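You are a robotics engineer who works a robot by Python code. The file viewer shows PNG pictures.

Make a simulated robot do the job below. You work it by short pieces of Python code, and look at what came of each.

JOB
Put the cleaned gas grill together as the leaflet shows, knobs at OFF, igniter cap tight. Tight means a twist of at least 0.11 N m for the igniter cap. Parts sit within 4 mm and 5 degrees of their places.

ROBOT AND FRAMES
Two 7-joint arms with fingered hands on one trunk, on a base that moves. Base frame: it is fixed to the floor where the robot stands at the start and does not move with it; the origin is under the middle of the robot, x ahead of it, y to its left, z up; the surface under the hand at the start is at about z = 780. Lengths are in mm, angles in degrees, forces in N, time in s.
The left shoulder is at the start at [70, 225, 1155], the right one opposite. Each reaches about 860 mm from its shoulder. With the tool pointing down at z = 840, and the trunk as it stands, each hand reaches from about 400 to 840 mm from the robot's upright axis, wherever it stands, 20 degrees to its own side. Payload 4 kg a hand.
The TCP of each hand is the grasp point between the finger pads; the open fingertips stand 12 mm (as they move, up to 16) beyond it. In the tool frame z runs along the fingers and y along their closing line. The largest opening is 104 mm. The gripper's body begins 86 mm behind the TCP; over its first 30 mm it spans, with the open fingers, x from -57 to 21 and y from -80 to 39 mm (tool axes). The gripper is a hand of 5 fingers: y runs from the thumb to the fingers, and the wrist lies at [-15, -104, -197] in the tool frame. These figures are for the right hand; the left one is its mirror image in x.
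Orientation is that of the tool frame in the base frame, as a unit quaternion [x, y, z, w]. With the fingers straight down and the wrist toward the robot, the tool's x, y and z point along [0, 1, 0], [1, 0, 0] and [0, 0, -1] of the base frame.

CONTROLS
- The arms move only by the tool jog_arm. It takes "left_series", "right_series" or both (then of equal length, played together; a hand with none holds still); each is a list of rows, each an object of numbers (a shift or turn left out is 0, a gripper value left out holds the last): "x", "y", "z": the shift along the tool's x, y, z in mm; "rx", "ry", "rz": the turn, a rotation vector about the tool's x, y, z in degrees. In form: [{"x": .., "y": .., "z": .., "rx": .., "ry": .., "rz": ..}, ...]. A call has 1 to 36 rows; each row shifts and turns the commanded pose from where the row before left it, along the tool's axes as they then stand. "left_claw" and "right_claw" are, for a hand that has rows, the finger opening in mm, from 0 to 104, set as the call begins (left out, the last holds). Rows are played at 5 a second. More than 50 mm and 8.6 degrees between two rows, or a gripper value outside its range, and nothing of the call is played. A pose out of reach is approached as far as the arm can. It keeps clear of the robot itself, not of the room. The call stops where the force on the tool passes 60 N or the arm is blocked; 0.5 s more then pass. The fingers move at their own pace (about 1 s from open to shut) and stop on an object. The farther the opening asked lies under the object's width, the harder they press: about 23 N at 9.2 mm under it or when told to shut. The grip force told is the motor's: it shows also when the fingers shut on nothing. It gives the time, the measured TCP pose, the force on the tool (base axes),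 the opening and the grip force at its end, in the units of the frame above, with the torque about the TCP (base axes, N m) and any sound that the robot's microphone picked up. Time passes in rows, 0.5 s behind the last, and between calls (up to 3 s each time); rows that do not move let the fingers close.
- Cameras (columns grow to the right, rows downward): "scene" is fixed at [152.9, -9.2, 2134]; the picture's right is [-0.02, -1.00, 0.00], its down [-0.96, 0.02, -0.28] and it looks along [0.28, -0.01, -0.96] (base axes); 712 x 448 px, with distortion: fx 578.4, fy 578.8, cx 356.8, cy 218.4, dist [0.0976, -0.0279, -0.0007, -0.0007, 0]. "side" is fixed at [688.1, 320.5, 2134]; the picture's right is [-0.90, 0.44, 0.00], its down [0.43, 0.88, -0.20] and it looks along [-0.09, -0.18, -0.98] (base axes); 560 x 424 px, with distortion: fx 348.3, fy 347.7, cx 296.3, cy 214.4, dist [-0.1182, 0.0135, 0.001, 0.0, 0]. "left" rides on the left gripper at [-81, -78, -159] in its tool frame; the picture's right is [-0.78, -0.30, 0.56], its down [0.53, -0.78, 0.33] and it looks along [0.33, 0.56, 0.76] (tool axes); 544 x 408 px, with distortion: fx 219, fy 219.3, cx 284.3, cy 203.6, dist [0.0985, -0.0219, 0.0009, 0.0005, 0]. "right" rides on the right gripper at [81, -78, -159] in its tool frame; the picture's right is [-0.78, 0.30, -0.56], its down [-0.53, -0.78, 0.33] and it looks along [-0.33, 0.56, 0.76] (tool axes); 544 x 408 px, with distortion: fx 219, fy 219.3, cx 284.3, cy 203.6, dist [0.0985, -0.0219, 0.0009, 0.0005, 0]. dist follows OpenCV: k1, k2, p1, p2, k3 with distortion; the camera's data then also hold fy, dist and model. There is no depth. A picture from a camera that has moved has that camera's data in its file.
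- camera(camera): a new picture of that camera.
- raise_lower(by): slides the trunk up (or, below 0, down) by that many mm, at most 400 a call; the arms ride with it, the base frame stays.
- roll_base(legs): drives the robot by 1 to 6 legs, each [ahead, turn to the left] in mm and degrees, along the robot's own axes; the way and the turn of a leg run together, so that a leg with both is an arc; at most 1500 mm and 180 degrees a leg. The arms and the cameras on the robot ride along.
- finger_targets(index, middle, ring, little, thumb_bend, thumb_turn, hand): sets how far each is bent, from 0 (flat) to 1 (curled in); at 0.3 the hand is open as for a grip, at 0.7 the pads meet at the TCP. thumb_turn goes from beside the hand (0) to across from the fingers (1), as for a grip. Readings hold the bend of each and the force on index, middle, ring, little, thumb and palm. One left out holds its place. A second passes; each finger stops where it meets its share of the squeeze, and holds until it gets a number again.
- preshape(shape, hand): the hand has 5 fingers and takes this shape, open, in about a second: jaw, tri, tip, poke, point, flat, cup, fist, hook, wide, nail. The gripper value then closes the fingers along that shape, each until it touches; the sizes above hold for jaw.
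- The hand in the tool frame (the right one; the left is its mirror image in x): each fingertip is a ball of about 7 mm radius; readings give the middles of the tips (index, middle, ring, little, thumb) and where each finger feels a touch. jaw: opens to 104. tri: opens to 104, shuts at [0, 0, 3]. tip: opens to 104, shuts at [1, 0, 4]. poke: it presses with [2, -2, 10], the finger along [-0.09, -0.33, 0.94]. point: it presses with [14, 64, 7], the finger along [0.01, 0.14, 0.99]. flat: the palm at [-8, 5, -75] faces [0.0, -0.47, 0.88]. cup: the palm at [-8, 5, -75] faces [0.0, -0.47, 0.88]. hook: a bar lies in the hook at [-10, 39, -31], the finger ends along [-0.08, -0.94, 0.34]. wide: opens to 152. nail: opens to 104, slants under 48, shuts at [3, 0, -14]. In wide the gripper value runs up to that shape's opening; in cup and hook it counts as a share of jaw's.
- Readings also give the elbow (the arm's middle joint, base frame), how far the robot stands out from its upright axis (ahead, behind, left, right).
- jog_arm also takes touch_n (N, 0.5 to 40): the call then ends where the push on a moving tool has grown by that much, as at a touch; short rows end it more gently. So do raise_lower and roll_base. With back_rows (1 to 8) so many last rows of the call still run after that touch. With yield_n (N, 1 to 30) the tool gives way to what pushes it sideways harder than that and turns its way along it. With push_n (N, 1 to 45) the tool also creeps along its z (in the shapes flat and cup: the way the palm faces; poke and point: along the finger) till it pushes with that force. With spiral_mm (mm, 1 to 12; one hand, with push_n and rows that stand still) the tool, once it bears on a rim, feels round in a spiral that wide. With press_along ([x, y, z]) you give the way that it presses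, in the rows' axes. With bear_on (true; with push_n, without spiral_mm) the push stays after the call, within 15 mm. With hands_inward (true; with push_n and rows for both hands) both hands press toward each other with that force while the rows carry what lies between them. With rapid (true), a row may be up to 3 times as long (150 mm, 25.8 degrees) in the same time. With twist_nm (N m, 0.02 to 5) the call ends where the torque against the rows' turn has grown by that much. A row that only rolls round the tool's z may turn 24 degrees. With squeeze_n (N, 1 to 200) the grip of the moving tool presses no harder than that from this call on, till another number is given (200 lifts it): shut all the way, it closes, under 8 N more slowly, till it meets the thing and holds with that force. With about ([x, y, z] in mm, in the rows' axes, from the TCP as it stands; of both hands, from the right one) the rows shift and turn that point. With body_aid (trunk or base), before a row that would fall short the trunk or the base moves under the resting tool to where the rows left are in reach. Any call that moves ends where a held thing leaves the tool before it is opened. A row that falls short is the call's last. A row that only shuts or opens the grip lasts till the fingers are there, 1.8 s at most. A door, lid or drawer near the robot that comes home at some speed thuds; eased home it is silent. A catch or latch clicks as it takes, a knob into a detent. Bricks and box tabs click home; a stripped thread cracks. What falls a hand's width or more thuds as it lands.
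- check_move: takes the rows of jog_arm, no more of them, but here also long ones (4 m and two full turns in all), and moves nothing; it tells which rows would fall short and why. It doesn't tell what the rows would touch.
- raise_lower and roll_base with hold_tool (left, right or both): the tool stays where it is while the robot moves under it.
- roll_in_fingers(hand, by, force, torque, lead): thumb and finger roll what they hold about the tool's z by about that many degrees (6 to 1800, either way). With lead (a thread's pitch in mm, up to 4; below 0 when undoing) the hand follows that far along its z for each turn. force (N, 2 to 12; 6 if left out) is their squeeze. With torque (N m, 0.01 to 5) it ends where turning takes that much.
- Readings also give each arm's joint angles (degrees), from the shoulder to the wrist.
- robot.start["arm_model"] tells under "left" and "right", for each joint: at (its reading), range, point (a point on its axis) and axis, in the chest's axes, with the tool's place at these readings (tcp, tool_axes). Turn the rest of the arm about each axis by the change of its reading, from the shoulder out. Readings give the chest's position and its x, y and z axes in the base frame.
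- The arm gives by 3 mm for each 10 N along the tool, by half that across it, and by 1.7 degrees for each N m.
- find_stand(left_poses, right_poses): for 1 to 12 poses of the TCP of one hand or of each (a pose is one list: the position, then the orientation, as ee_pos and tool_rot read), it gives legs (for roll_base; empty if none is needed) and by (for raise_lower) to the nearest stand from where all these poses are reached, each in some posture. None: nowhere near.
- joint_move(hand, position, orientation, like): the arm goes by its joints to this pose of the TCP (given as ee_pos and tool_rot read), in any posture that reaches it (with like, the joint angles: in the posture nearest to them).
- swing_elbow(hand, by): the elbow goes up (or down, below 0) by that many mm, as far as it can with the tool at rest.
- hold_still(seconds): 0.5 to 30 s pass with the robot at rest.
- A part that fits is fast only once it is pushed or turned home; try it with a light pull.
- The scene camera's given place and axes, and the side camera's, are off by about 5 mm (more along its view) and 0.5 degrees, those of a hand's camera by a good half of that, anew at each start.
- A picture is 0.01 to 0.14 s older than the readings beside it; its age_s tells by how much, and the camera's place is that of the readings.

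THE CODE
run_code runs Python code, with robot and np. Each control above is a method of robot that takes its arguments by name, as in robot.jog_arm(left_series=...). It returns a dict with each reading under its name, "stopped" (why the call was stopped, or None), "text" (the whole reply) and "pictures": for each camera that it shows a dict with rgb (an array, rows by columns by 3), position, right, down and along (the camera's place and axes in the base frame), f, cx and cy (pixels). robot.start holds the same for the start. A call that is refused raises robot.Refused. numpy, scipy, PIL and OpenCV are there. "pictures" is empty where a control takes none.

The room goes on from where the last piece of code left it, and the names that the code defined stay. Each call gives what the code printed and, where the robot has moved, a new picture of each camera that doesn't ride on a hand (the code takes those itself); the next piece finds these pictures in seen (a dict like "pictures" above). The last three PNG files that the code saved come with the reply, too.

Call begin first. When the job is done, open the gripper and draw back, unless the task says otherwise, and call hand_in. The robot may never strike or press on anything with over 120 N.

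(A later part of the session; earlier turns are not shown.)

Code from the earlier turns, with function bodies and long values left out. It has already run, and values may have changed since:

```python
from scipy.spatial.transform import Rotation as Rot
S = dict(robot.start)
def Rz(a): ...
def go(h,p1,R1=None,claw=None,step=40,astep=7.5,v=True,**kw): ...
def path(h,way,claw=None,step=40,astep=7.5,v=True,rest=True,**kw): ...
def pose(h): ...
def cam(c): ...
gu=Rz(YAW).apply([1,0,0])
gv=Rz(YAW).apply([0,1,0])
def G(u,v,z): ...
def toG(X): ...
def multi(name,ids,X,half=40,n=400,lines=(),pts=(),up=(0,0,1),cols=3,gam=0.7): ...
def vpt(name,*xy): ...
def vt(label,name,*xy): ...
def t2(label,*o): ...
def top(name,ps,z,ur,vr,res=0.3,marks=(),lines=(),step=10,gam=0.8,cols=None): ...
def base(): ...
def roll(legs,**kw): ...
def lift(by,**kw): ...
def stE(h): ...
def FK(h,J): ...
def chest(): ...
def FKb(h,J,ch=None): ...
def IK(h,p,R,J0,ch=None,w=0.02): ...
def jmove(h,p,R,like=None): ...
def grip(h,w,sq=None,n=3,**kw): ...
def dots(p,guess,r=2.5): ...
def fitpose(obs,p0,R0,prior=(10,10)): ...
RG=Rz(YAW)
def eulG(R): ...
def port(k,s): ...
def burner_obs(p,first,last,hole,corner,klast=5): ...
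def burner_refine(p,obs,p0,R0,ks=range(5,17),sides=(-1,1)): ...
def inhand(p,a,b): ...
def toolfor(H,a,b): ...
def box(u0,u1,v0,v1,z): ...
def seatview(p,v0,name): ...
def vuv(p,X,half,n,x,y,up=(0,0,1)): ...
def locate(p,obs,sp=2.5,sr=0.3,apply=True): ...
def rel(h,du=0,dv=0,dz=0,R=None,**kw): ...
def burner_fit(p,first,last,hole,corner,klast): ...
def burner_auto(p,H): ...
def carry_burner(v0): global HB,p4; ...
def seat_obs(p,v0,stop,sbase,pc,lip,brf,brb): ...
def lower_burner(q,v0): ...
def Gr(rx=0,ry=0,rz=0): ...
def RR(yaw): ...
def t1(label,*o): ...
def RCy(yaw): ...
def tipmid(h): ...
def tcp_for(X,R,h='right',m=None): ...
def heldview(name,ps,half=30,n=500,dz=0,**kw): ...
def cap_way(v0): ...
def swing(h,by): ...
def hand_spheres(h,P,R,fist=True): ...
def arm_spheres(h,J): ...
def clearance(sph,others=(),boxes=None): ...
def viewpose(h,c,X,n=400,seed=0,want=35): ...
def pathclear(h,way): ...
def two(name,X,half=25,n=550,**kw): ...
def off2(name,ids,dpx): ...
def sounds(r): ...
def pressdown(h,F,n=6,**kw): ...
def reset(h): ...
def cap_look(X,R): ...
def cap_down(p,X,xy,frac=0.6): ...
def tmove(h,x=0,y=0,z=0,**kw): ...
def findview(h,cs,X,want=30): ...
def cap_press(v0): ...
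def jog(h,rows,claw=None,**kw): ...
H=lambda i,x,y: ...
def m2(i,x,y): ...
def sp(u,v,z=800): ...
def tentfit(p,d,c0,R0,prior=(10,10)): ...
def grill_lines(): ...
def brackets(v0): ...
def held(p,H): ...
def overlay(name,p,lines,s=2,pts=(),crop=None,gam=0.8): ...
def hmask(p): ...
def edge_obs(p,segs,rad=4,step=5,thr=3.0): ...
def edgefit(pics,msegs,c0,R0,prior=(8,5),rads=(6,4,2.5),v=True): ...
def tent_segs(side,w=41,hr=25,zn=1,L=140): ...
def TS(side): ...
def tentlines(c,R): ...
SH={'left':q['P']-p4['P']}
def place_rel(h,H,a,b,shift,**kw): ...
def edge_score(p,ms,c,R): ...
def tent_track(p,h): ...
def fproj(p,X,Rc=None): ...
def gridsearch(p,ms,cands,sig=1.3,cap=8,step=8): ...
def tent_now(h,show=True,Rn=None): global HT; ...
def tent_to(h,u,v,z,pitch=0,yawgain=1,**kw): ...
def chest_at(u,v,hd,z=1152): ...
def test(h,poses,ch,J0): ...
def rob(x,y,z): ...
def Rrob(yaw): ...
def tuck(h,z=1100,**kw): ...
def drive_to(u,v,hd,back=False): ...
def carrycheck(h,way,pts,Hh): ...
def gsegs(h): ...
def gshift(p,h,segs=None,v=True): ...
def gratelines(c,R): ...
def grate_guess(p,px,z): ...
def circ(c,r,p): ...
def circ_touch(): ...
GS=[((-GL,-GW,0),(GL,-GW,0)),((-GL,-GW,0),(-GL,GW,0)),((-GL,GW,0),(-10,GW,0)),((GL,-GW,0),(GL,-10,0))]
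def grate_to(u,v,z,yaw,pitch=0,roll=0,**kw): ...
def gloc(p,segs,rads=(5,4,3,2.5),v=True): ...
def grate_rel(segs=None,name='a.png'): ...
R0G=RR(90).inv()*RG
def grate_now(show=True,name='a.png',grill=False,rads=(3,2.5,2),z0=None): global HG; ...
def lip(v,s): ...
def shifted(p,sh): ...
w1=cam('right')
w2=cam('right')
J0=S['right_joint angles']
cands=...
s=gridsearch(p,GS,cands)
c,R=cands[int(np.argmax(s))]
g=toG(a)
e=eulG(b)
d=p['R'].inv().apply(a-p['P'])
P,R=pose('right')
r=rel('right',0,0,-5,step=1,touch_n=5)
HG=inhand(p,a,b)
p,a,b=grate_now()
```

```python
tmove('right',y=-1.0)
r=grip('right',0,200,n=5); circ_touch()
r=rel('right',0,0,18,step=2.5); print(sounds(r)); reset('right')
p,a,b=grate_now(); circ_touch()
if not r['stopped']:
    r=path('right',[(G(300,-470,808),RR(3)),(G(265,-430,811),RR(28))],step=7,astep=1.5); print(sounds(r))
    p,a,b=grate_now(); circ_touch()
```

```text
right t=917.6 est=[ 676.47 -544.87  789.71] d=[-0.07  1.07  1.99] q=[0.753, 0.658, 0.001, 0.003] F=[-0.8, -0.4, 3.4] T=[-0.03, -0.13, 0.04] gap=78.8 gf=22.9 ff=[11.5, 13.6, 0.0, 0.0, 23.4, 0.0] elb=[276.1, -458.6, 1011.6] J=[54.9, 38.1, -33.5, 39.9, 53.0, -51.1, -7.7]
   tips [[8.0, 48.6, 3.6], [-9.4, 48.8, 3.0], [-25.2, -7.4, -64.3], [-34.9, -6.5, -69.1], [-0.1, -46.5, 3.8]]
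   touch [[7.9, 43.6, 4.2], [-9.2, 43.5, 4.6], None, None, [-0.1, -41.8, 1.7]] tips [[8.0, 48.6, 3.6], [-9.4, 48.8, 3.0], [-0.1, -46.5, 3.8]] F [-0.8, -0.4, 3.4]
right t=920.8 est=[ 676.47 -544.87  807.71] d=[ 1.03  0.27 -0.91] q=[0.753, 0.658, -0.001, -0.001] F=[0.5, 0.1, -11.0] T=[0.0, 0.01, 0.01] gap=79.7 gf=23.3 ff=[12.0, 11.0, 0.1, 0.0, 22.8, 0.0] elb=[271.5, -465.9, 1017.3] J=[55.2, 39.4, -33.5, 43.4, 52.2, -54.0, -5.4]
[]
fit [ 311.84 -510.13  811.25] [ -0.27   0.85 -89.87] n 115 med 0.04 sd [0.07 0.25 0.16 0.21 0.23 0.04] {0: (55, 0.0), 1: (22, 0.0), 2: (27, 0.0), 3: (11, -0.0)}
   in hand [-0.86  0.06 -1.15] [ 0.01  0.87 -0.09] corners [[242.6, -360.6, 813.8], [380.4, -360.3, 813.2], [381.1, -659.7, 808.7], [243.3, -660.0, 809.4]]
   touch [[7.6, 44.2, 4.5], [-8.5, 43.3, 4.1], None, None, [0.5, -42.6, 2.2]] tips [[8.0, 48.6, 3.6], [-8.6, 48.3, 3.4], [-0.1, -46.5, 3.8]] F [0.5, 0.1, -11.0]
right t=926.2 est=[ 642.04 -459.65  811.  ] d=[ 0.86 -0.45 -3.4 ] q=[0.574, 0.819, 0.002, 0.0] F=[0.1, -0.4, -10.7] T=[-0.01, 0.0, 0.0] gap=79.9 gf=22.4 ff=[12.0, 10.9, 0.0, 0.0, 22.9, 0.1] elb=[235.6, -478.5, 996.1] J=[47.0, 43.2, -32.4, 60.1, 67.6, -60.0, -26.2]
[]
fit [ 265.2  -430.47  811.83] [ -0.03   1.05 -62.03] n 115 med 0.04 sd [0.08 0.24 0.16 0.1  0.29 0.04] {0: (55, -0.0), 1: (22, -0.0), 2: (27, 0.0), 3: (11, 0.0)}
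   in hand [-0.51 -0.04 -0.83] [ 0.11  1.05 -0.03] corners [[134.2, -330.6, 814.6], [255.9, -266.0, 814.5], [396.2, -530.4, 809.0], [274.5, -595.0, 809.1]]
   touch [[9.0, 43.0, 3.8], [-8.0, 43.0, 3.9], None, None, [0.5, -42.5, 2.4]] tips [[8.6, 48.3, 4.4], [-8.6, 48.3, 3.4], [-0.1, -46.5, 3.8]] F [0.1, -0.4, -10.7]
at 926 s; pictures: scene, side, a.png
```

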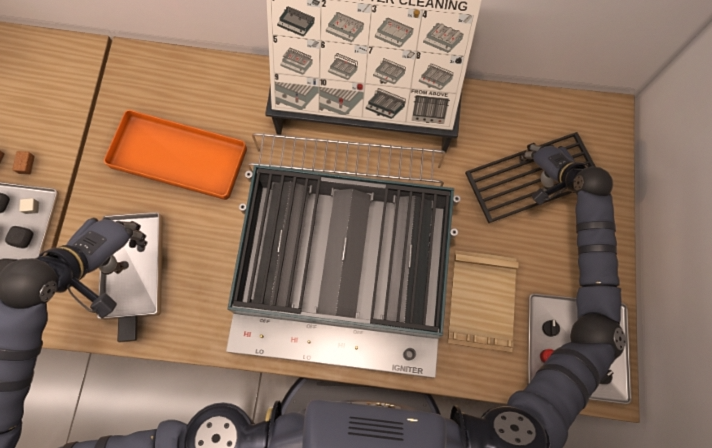

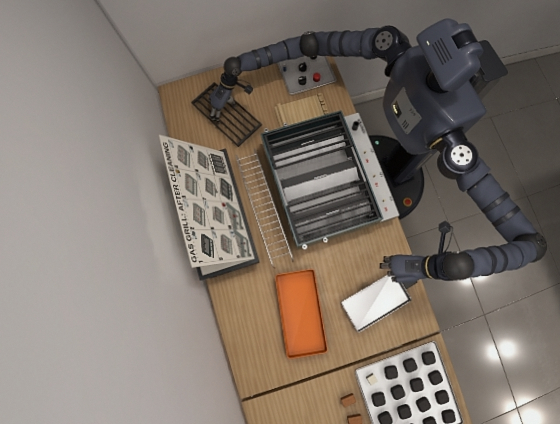

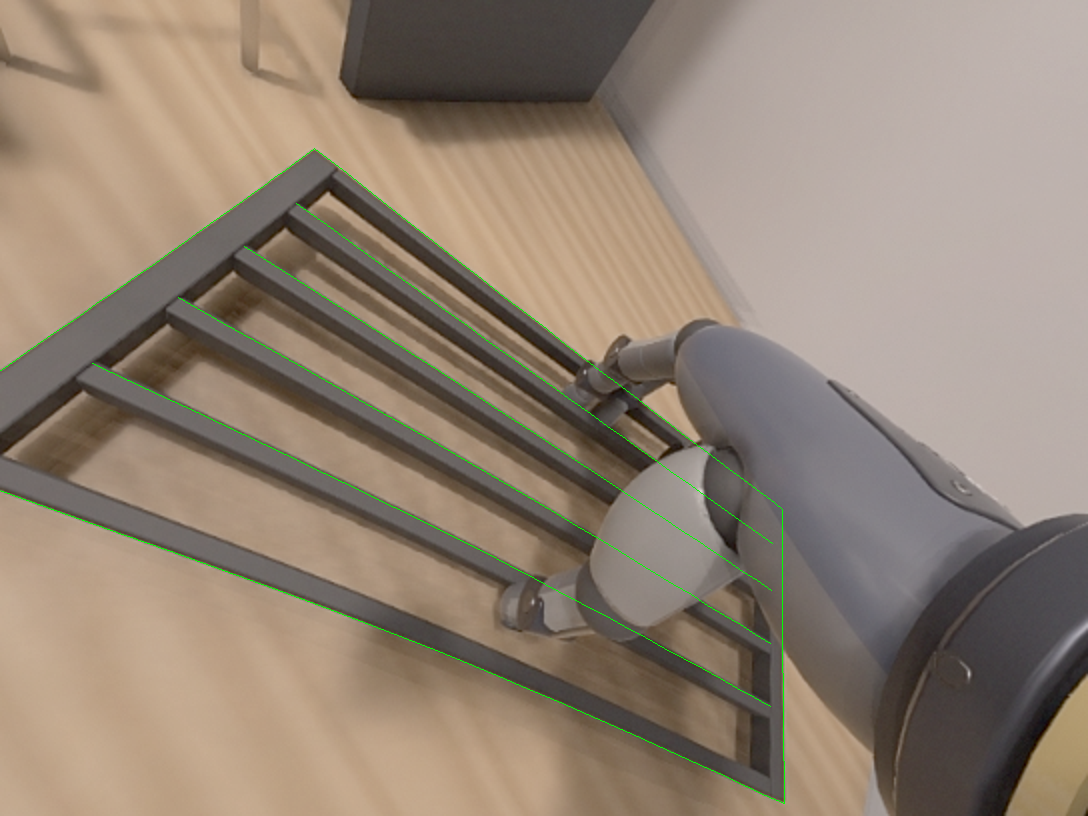

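```python
Rg=Gr(ry=4.4)*RG*Rz(-40)
w=[toolfor(HG,G(225,-412,822),Gr(ry=4.4)*RG*Rz(-46)),toolfor(HG,G(165,-397,821),Rg)]
r=path('right',w,step=7,astep=1.5); print(sounds(r)); stE('right')
p,a,b=grate_now(); circ_touch()
```

```text
right t=931.1 est=[ 547.19 -412.76  820.19] d=[-0.79  1.26 -3.69] q=[0.408, 0.912, -0.015, -0.029] F=[0.5, -0.1, -11.3] T=[-0.02, 0.02, -0.01] gap=79.9 gf=22.9 ff=[12.2, 11.1, 0.1, 0.0, 22.7, 0.1] elb=[181.8, -516.5, 997.7] J=[36.6, 53.0, -30.8, 80.9, 80.8, -69.1, -36.3]
[]
   elbow G [-183.  -549.8  997.7] out [634.0, 270.0, 613.0, 558.0]
fit [ 165.09 -397.07  820.82] [ -2.75   3.36 -40.01] n 115 med 0.08 sd [0.17 0.2  0.15 0.08 0.3  0.04] {0: (55, -0.1), 1: (22, 0.0), 2: (27, 0.0), 3: (11, -0.0)}
   in hand [-0.63 -0.03 -0.65] [0.19 1.02 0.04] corners [[6.5, -353.8, 832.9], [94.7, -248.1, 826.3], [323.7, -440.3, 808.8], [235.5, -546.0, 815.3]]
   touch [[8.9, 43.1, 3.7], [-9.2, 43.4, 4.0], None, None, [-0.2, -42.1, 2.0]] tips [[8.6, 48.3, 4.4], [-8.6, 48.3, 3.4], [-0.1, -46.5, 3.8]] F [0.5, -0.1, -11.3]
at 931 s; pictures: scene, side, a.png
```

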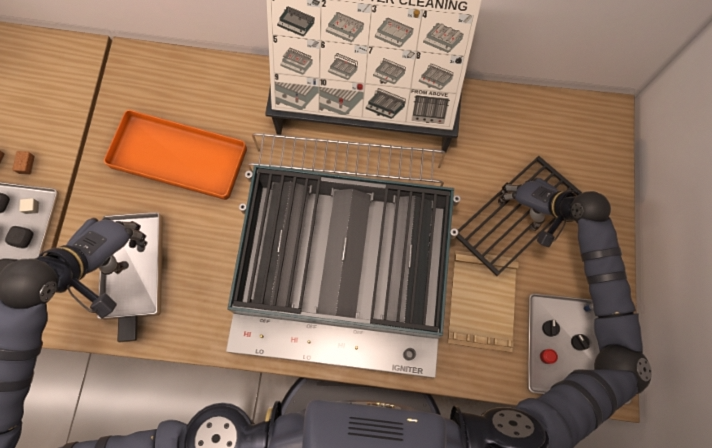

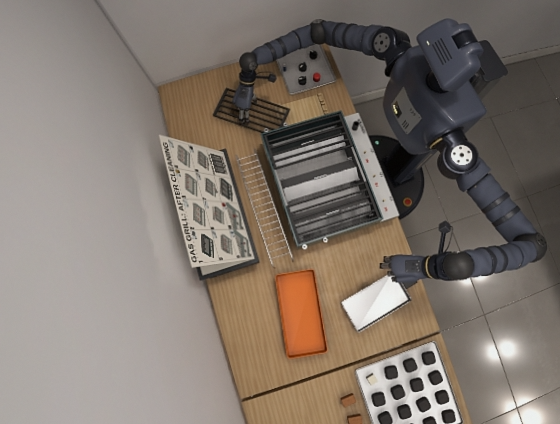

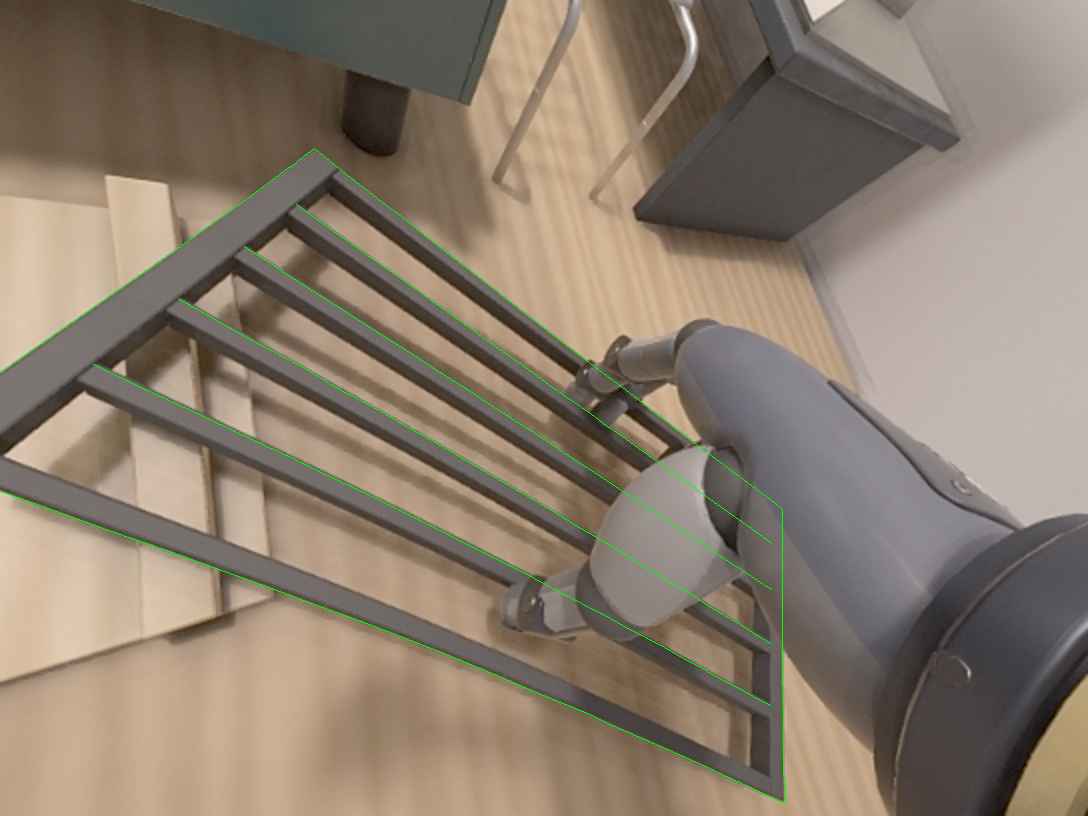

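```python
r=rel('right',0,0,-20,step=1.5,touch_n=9); print(sounds(r))
p,a,b=grate_now(); circ_touch()
```

```text
STOPPED stopped in row 13 (right hand): the force on the tool changed by as much as was asked; the commanded pose now lies on the row's line, as far along as the tool got
right t=934.7 est=[ 547.19 -412.76  806.  ] d=[0.11 1.36 0.  ] q=[0.407, 0.913, -0.013, -0.028] F=[0.6, -0.1, -6.3] T=[0.01, -0.03, -0.01] gap=79.2 gf=22.7 ff=[12.9, 11.7, 0.0, 0.0, 23.5, 0.1] elb=[180.0, -512.7, 992.1] J=[35.9, 52.3, -30.9, 79.6, 80.6, -68.0, -37.5]
   err [ 0.    0.   -5.81]
["stopped in row 13 (right hand): the force on the tool changed by as much as was asked; the commanded pose now lies on the row's line, as far along as the tool got"]
fit [ 165.52 -397.52  807.02] [ -2.89   3.79 -39.81] n 115 med 0.1 sd [0.16 0.2  0.15 0.09 0.29 0.05] {0: (55, -0.1), 1: (22, -0.0), 2: (27, 0.0), 3: (11, 0.1)}
   in hand [-1.24 -0.12 -1.06] [0.1  1.46 0.26] corners [[6.9, -354.9, 820.4], [94.7, -248.9, 813.4], [324.1, -440.2, 793.7], [236.4, -546.2, 800.6]]
   touch [[8.3, 43.3, 3.7], [-7.8, 42.7, 3.6], None, None, [-0.5, -42.3, 2.3]] tips [[8.3, 47.0, 4.0], [-8.1, 48.4, 3.4], [-1.0, -47.4, 3.1]] F [0.6, -0.1, -6.3]
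at 935 s; pictures: scene, side, a.png
```

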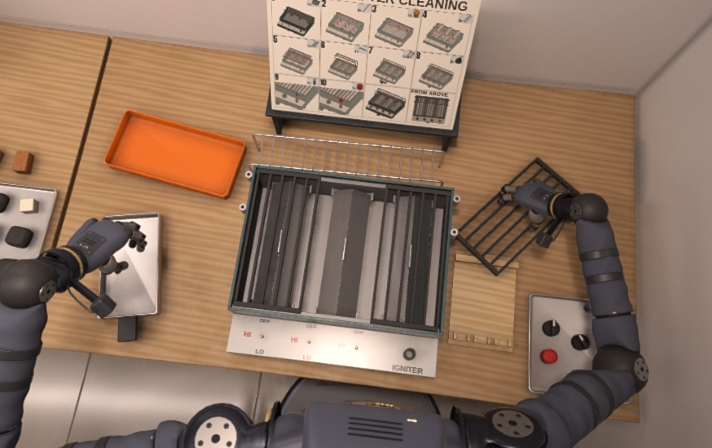

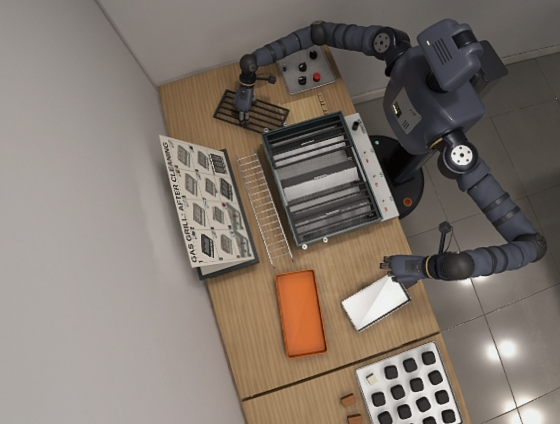

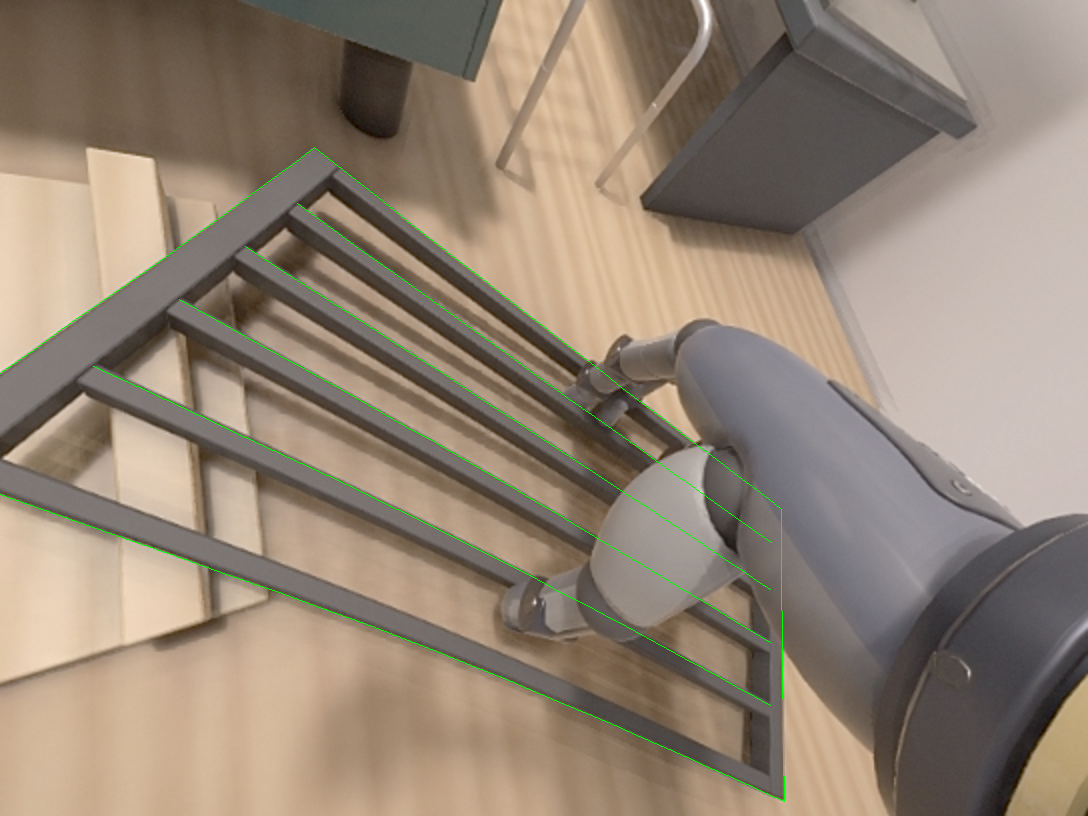

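```python
r=rel('right',0,0,-2,step=1)
grip('right',89); reset('right')
p,a,b=grate_now(False); d=HG[0]
P,R=pose('right'); S['right_touch']=None
Rn=b*R0G.inv()
r=go('right',a+Rn.apply([0.3,0.3,6.3]),Rn,step=1.5,astep=0.5,touch_n=5); print(sounds(r))
p,a,b=grate_now(z0=-5.5); circ_touch()
```

```text
right t=935.7 est=[ 547.19 -412.76  804.  ] d=[0.01 1.16 1.9 ] q=[0.407, 0.913, -0.013, -0.028] F=[1.5, 0.2, -5.2] T=[0.02, -0.01, -0.01] gap=79.8 gf=22.8 ff=[12.1, 12.1, 0.1, 0.0, 22.8, 0.0] elb=[180.0, -512.7, 992.1] J=[35.8, 52.3, -30.8, 79.6, 80.7, -67.9, -37.6]
right t=939.4 est=[ 546.52 -412.99  805.13] d=[-0.32 -0.11  0.37] q=[0.407, 0.913, -0.013, -0.027] F=[0.1, 0.5, 0.4] T=[-0.03, 0.01, 0.02] gap=89.5 gf=0.1 ff=[0.1, 0.0, 0.1, 0.1, 0.1, 0.1] elb=[180.0, -512.7, 992.1] J=[35.8, 52.3, -30.8, 79.4, 80.7, -67.9, -37.7]
   tips [[7.8, 51.4, 3.8], [-8.8, 52.5, 3.7], [-25.2, -7.7, -56.3], [-35.6, -7.9, -62.6], [0.4, -52.3, 3.0]]
fit [ 163.89 -397.82  806.62] [ -2.72   3.73 -40.15] n 115 med 0.08 sd [0.17 0.2  0.16 0.09 0.3  0.05] {0: (55, -0.0), 1: (22, 0.0), 2: (27, 0.0), 3: (11, -0.0)}
   in hand [-0.59 -0.43 -1.12] [0.11 1.51 0.1 ] corners [[5.5, -354.2, 819.6], [93.9, -248.8, 813.1], [322.3, -441.4, 793.6], [233.9, -546.9, 800.2]]
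right t=940.9 est=[ 546.5  -413.4   799.76] d=[ 0.6  -0.1  -0.56] q=[0.408, 0.912, -0.008, -0.036] F=[-0.8, -1.5, 2.6] T=[0.14, -0.21, -0.02] gap=89.4 gf=0.0 ff=[0.1, 3.3, 0.0, 0.0, 0.0, 0.0] elb=[187.3, -510.4, 992.1] J=[35.8, 51.6, -30.7, 77.5, 81.6, -68.1, -39.1]
[]
fit [ 164.7  -397.71  804.35] [ -2.91   5.46 -40.22] n 114 med 0.22 sd [0.23 0.28 0.19 0.12 0.39 0.06] {0: (55, -0.1), 1: (22, -0.0), 2: (27, 0.3), 3: (10, 0.1)}
   in hand [-0.47 -0.   -4.63] [-0.02  1.92  0.12] corners [[6.7, -354.2, 822.1], [95.1, -248.7, 815.1], [322.7, -441.2, 786.6], [234.3, -546.7, 793.6]]
   touch [None, [-8.2, 64.2, -4.2], None, None, None] tips [[7.8, 51.4, 3.8], [-8.7, 50.5, 3.9], [0.4, -52.3, 3.0]] F [-0.8, -1.5, 2.6]
at 941 s; pictures: scene, side, a.png
```

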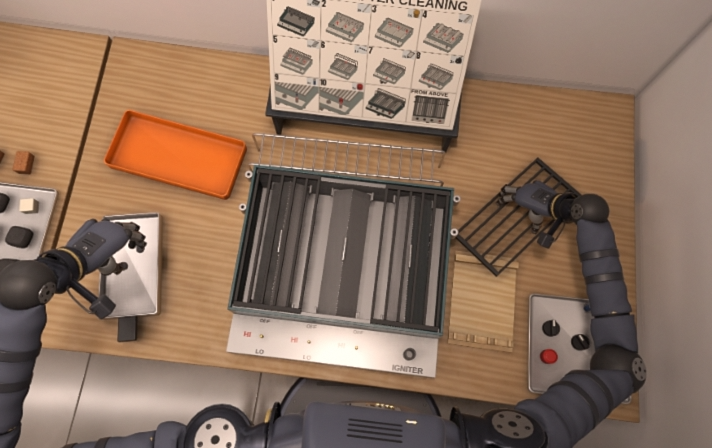

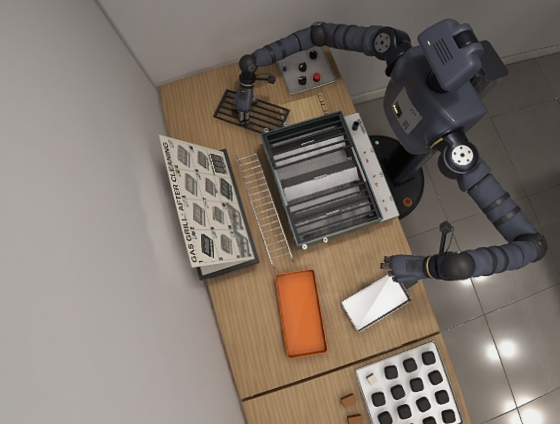

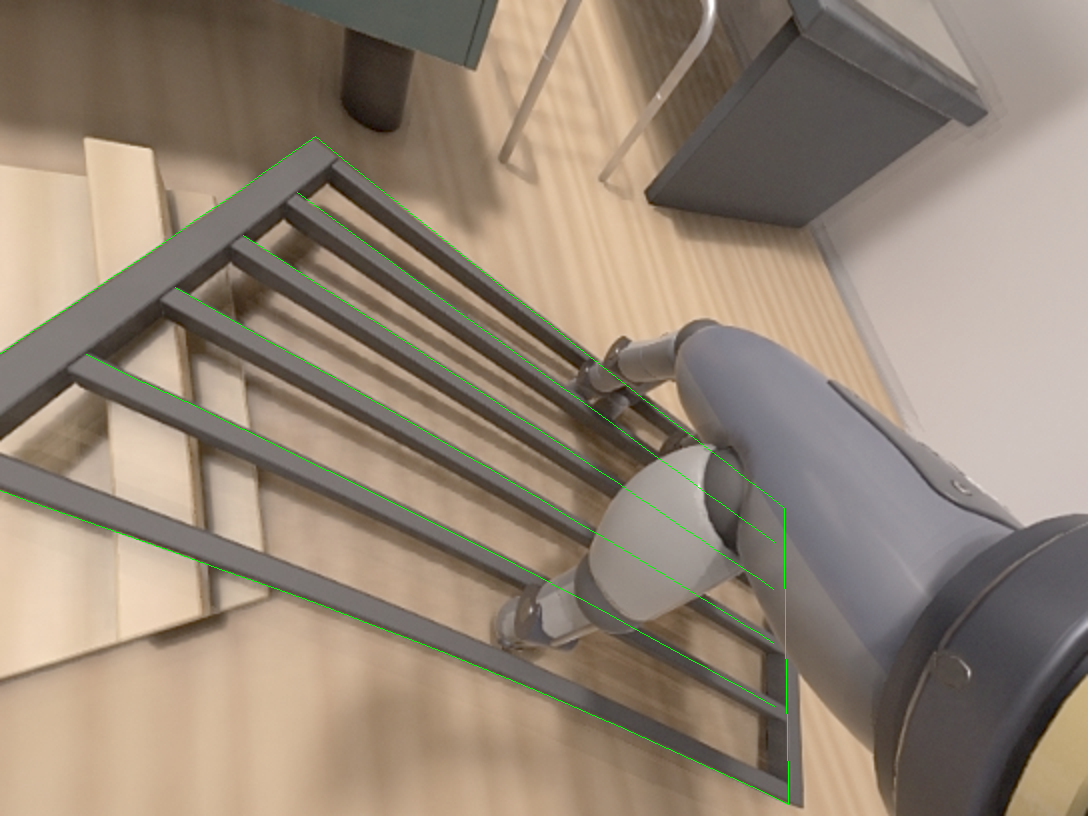

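```python
r=grip('right',0,200,n=5); circ_touch()
r=rel('right',0,0,16,step=2.5); print(sounds(r)); reset('right')
r=path('right',[(G(185,-400,860),RR(45))],step=8,astep=1.5); print(sounds(r))
p,a,b=grate_now(z0=-5.5); circ_touch()
```

```text
right t=943.3 est=[ 546.22 -413.4   799.02] d=[-0.52 -0.   -1.42] q=[0.407, 0.913, -0.009, -0.038] F=[0.6, -0.4, 2.8] T=[0.14, -0.13, 0.04] gap=79.9 gf=23.1 ff=[11.1, 12.4, 0.1, 0.0, 22.7, 0.0] elb=[186.0, -513.1, 990.5] J=[35.9, 51.4, -30.8, 77.2, 81.7, -68.4, -39.2]
   tips [[8.4, 48.7, 4.1], [-9.2, 48.3, 3.8], [-24.9, -4.5, -65.9], [-37.7, -5.1, -71.1], [0.6, -47.2, 3.4]]
   touch [[8.3, 43.3, 4.0], [-9.3, 43.2, 4.1], None, None, [0.1, -42.4, 1.8]] tips [[8.4, 48.7, 4.1], [-9.2, 48.3, 3.8], [0.6, -47.2, 3.4]] F [0.6, -0.4, 2.8]
right t=945.7 est=[ 546.22 -413.4   815.02] d=[ 2.48  0.3  -2.12] q=[0.407, 0.913, -0.01, -0.041] F=[-0.6, 0.0, -10.1] T=[0.0, 0.0, 0.01] gap=81.5 gf=23.1 ff=[12.0, 11.7, 0.0, 0.1, 22.8, 0.1] elb=[186.6, -511.5, 994.6] J=[37.3, 51.9, -30.7, 78.2, 81.6, -70.2, -37.6]
[]
right t=948.3 est=[ 566.95 -418.9   860.  ] d=[-1.65  0.1  -3.  ] q=[0.444, 0.896, -0.001, 0.0] F=[0.9, 0.3, -10.1] T=[-0.05, 0.01, 0.0] gap=80.7 gf=22.6 ff=[11.7, 11.2, 0.1, 0.0, 22.9, 0.0] elb=[186.7, -520.9, 1006.6] J=[39.0, 53.9, -28.9, 83.0, 78.6, -68.6, -30.8]
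[]
fit [ 184.94 -399.91  866.97] [ -0.24   0.56 -44.96] n 113 med 0.09 sd [0.15 0.23 0.16 0.08 0.3  0.04] {0: (54, -0.0), 1: (22, 0.0), 2: (27, -0.0), 3: (10, -0.0)}
   in hand [ 0.1   0.02 -6.97] [-0.16  0.59  0.05] corners [[30.3, -342.9, 868.7], [127.7, -245.4, 868.2], [339.6, -456.9, 865.2], [242.2, -554.4, 865.8]]
   touch [[9.2, 43.5, 3.4], [-8.6, 43.6, 4.0], None, None, [0.0, -42.0, 1.7]] tips [[8.9, 48.0, 4.2], [-9.2, 48.3, 3.8], [0.8, -46.5, 3.1]] F [0.9, 0.3, -10.1]
at 948 s; pictures: scene, side, a.png
```

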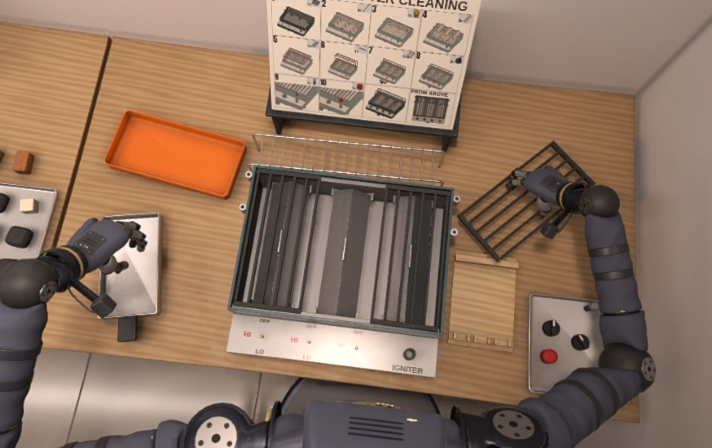

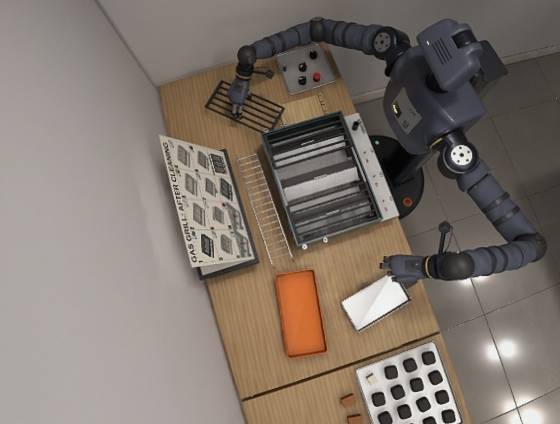

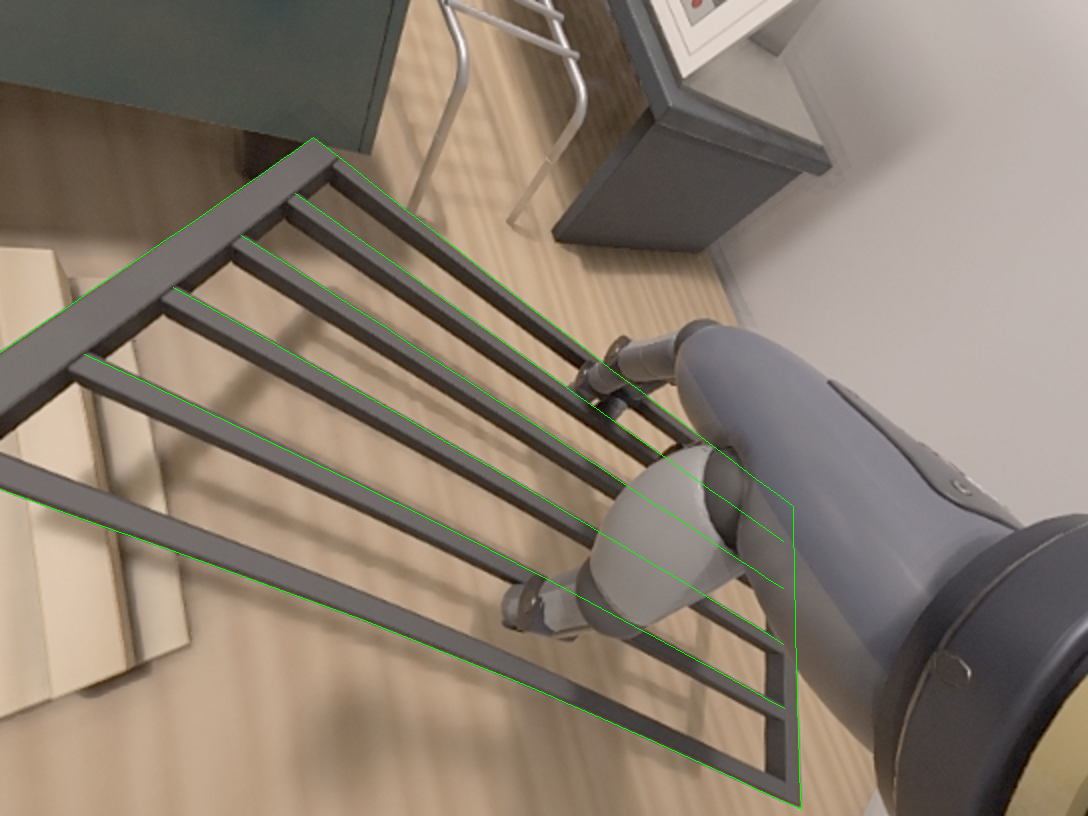

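```python
for w in [[(G(195,-415,900),RR(45)),(G(195,-412,992),RR(45))],[(G(110,-265,995),RR(52))],[(G(0,-100,990),RR(90))]]:
    r=path('right',w,step=11,astep=2.2,v=False); print(sounds(r)); stE('right')
    if r['stopped']: break
    p,a,b=grate_now(grill=True)
    if HG[0][2]>-2.5: print('slipping'); break
else:
    swing('right',60)
    r=path('right',[(G(0,0,985),RR(90))],step=11); stE('right'); p,a,b=grate_now(grill=True)
```

```text
[]
   elbow G [-148.77 -554.12 1052.1 ] out [661.0, 270.0, 613.0, 563.0]
fit [ 194.97 -411.93  998.75] [ -0.34   0.65 -44.99] n 114 med 0.08 sd [0.15 0.22 0.16 0.08 0.29 0.04] {0: (54, -0.0), 1: (22, 0.0), 2: (27, 0.0), 3: (11, 0.0)}
   in hand [ 0.07  0.03 -6.75] [-0.25  0.69  0.01] corners [[40.4, -354.8, 1000.8], [137.8, -257.4, 1000.0], [349.5, -469.0, 996.7], [252.1, -566.5, 997.5]]
[]
   elbow G [-142.75 -539.35 1035.2 ] out [585.0, 270.0, 613.0, 559.0]
fit [ 109.86 -264.88 1001.73] [ -0.24   0.55 -38.09] n 110 med 0.15 sd [0.21 0.26 0.19 0.11 0.36 0.05] {0: (53, -0.0), 1: (22, 0.1), 2: (24, -0.0), 3: (11, -0.0)}
   in hand [ 0.19  0.01 -6.73] [-0.16  0.58 -0.09] corners [[-50.5, -226.8, 1003.5], [34.6, -118.3, 1002.9], [270.2, -303.0, 1000.0], [185.2, -411.5, 1000.6]]
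[]
   elbow G [ -82.11 -444.17 1007.2 ] out [494.0, 270.0, 613.0, 465.0]
fit [ -0.14 -99.08 996.24] [-0.4   0.03  0.24] n 114 med 0.16 sd [0.26 0.1  0.16 0.23 0.21 0.07] {0: (55, 0.0), 1: (22, 0.0), 2: (27, -0.0), 3: (10, -0.0)}
   in hand [ 0.14  0.92 -6.24] [-0.39  0.08  0.24] corners [[-149.5, -168.6, 996.8], [-150.1, -30.8, 995.8], [149.3, -29.6, 995.7], [149.9, -167.3, 996.7]]
right t=962.8 est=[425.1  -96.24 990.  ] d=[-4.2  -0.36 -4.7 ] q=[0.066, 0.998, -0.002, 0.002] F=[-0.3, -0.7, -10.7] T=[-0.03, -0.01, -0.06] gap=81.2 gf=22.9 ff=[11.8, 11.2, 0.0, 0.0, 23.1, 0.0] elb=[295.3, -461.8, 1065.2] J=[68.4, 39.6, -58.2, 116.7, 90.7, -76.9, -13.5]
   elbow G [ -78.13 -479.97 1065.2 ] out [493.0, 270.0, 613.0, 498.0]
right t=965.9 est=[438.9   2.8 985. ] d=[-3.8  1.  -4.7] q=[0.066, 0.998, -0.003, 0.003] F=[-0.2, -0.9, -10.1] T=[-0.05, 0.0, 0.01] gap=81.9 gf=23.5 ff=[12.0, 11.2, 0.0, 0.1, 23.2, 0.0] elb=[349.0, -376.9, 1065.5] J=[72.3, 23.1, -64.3, 108.1, 82.6, -75.5, -5.7]
   elbow G [ -36.66 -388.47 1065.5 ] out [502.0, 270.0, 614.0, 409.0]
fit [  1.68   0.08 992.98] [-0.22  1.67  0.42] n 110 med 0.26 sd [0.37 0.11 0.2  0.35 0.31 0.06] {0: (55, -0.0), 1: (22, -0.1), 2: (23, 0.1), 3: (10, 0.1)}
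   in hand [-1.68  0.08 -7.98] [0.   1.68 0.42] corners [[-147.4, -69.9, 997.6], [-148.5, 67.9, 997.1], [150.8, 70.1, 988.4], [151.8, -67.7, 988.9]]
at 966 s; pictures: scene, side, a.png
```

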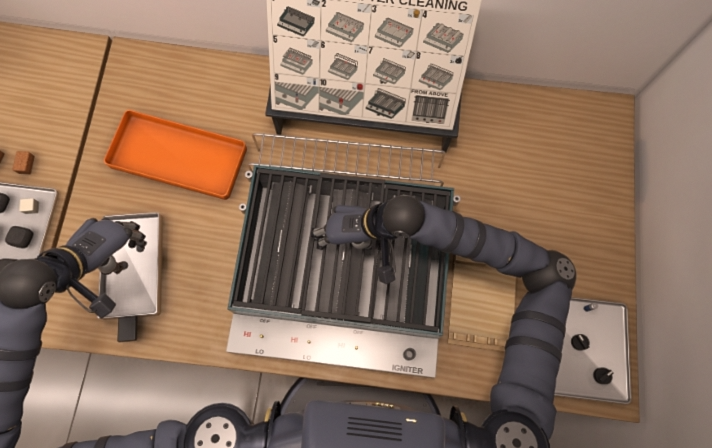

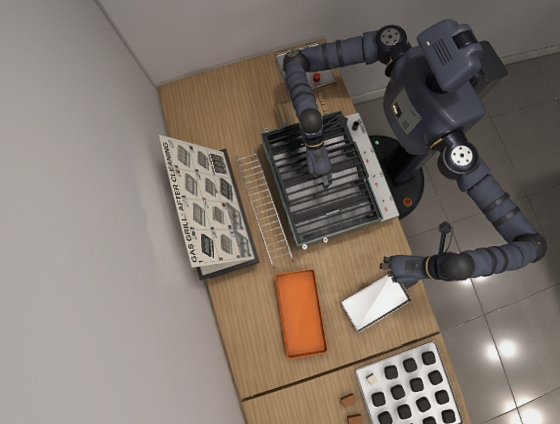

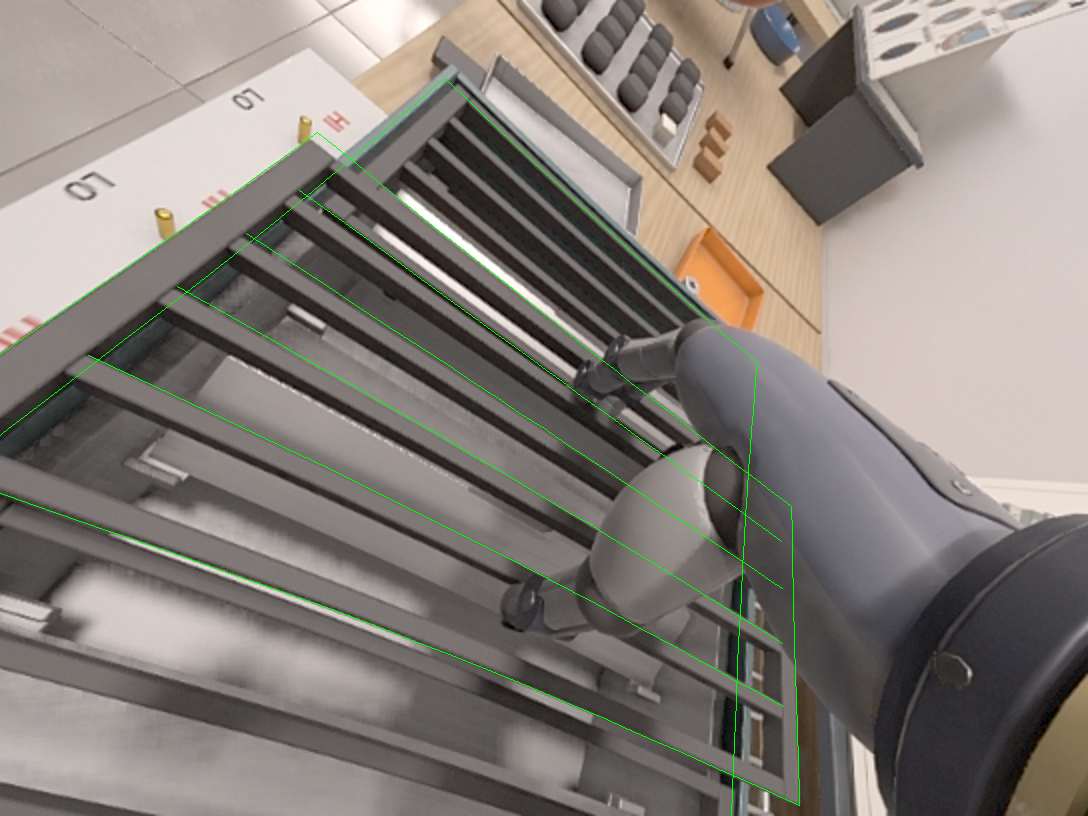

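```python
HG=(np.array([0.14,0.92,-6.2]),R0G*Rot.from_euler('xyz',[-0.39,0.08,0.24],degrees=True))
a,b=edgefit(p,GS,*held(p,HG),prior=(0.5,0.5),rads=(1.5,1.5)); HG=inhand(p,a,b); print(HG[0],(RR(90)*HG[1]*RG.inv()).as_rotvec(degrees=True))
obs=[(G(-197.5,149.7,909.4),*m2(0,305,121),1.5),(G(-197.5,51.1,909.4),*m2(0,163,214),1.5),(lip(-45.25,-1),*m2(0,162,466),0.8),(lip(46.05,-1),*m2(0,307,317),0.8),(lip(-45.25,1),*m2(0,645,690),0.8),(lip(-94.45,1),*m2(0,630,803),0.8),(G(-156.5,217.6,955),*m2(0,451,66),1)]
q=locate(p,obs,sp=4,sr=0.3)
a2,b2=held(q,HG); print(toG(a2),eulG(b2))
overlay('a.png',q,gratelines(a2,b2)[:1]+grill_lines()+brackets(-140.1)+brackets(0.4),gam=0.6)
```

```text
fit [ -0.38   0.24 991.34] [-0.36  0.57  0.33] n 98 med 0.37 sd [0.31 0.11 0.2  0.26 0.24 0.07] {0: (52, -0.1), 1: (22, -0.0), 2: (14, 2.0), 3: (10, 0.1)}
[ 0.38  0.24 -6.34] [-0.28  0.62  0.33]
shift G [-2.35 -3.49 -2.86] rot [-0.06 -0.03  0.3 ] sd [0.8  0.67 0.72 0.24 0.27 0.17] res [[1.6, 0.8], [3.7, -0.2], [-4.3, 1.1], [-0.2, -0.4], [0.8, -0.2], [-0.2, -0.7], [0.1, 0.2]]
[ -2.74  -3.24 988.49] [-0.42  0.54  0.63]
at 966 s; pictures: a.png
```

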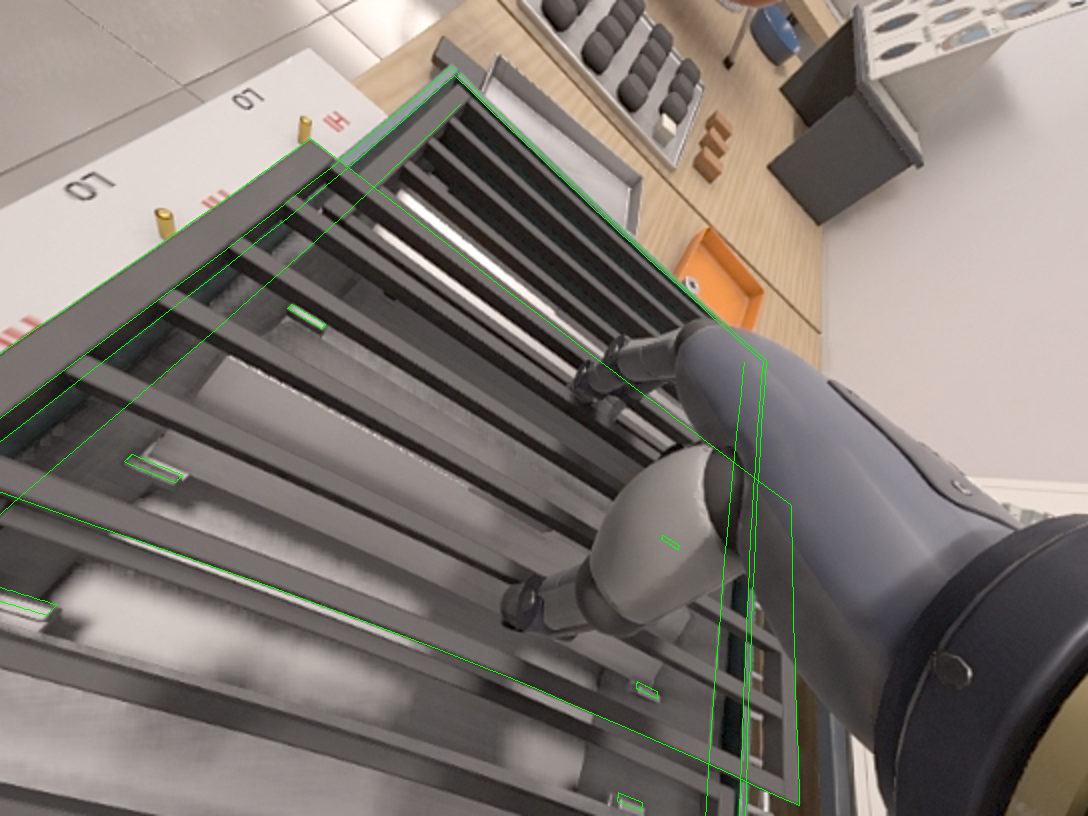

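```python
SH['right']=gu*-2.8+gv*-1.2+np.array([0,0,-3.3])
r=grate_to(0,0,975,0.0,pitch=0.0,roll=0,step=3,astep=0.6)
p=cam('right'); q=shifted(p,SH['right'])
a,b=edgefit(q,[GS[0],GS[1],GS[3]],*held(q,HG),prior=(0.5,0.5),rads=(1.5,1.5)); print(inhand(q,a,b)[0])
top('b.png',[q],956,(-165,165),(-110,110),res=0.3,gam=0.5,lines=[[(-152.3,-71.4),(152.3,-71.4),(152.3,71.2),(-152.3,71.2),(-152.3,-71.4)]])
overlay('a.png',q,gratelines(a,b)[:1],gam=0.6)
```

```text
right t=967.8 est=[442.25   3.34 971.96] d=[-3.05  0.66 -3.86] q=[0.07, 0.998, 0.001, 0.004] F=[0.1, 0.9, -11.0] T=[0.04, 0.0, 0.0] gap=81.9 gf=22.9 ff=[12.1, 11.1, 0.0, 0.0, 23.1, 0.1] elb=[345.2, -380.8, 1056.9] J=[70.7, 23.5, -65.0, 108.1, 81.0, -74.0, -6.2]
fit [  0.15  -0.15 974.96] [-0.28 -0.31 -0.05] n 85 med 0.14 sd [0.41 0.11 0.32 0.27 0.26 0.06] {0: (53, -0.0), 1: (22, 0.0), 2: (10, -0.0)}
[ 0.23  0.09 -6.3 ]
at 968 s; pictures: scene, side, b.png, a.png
```

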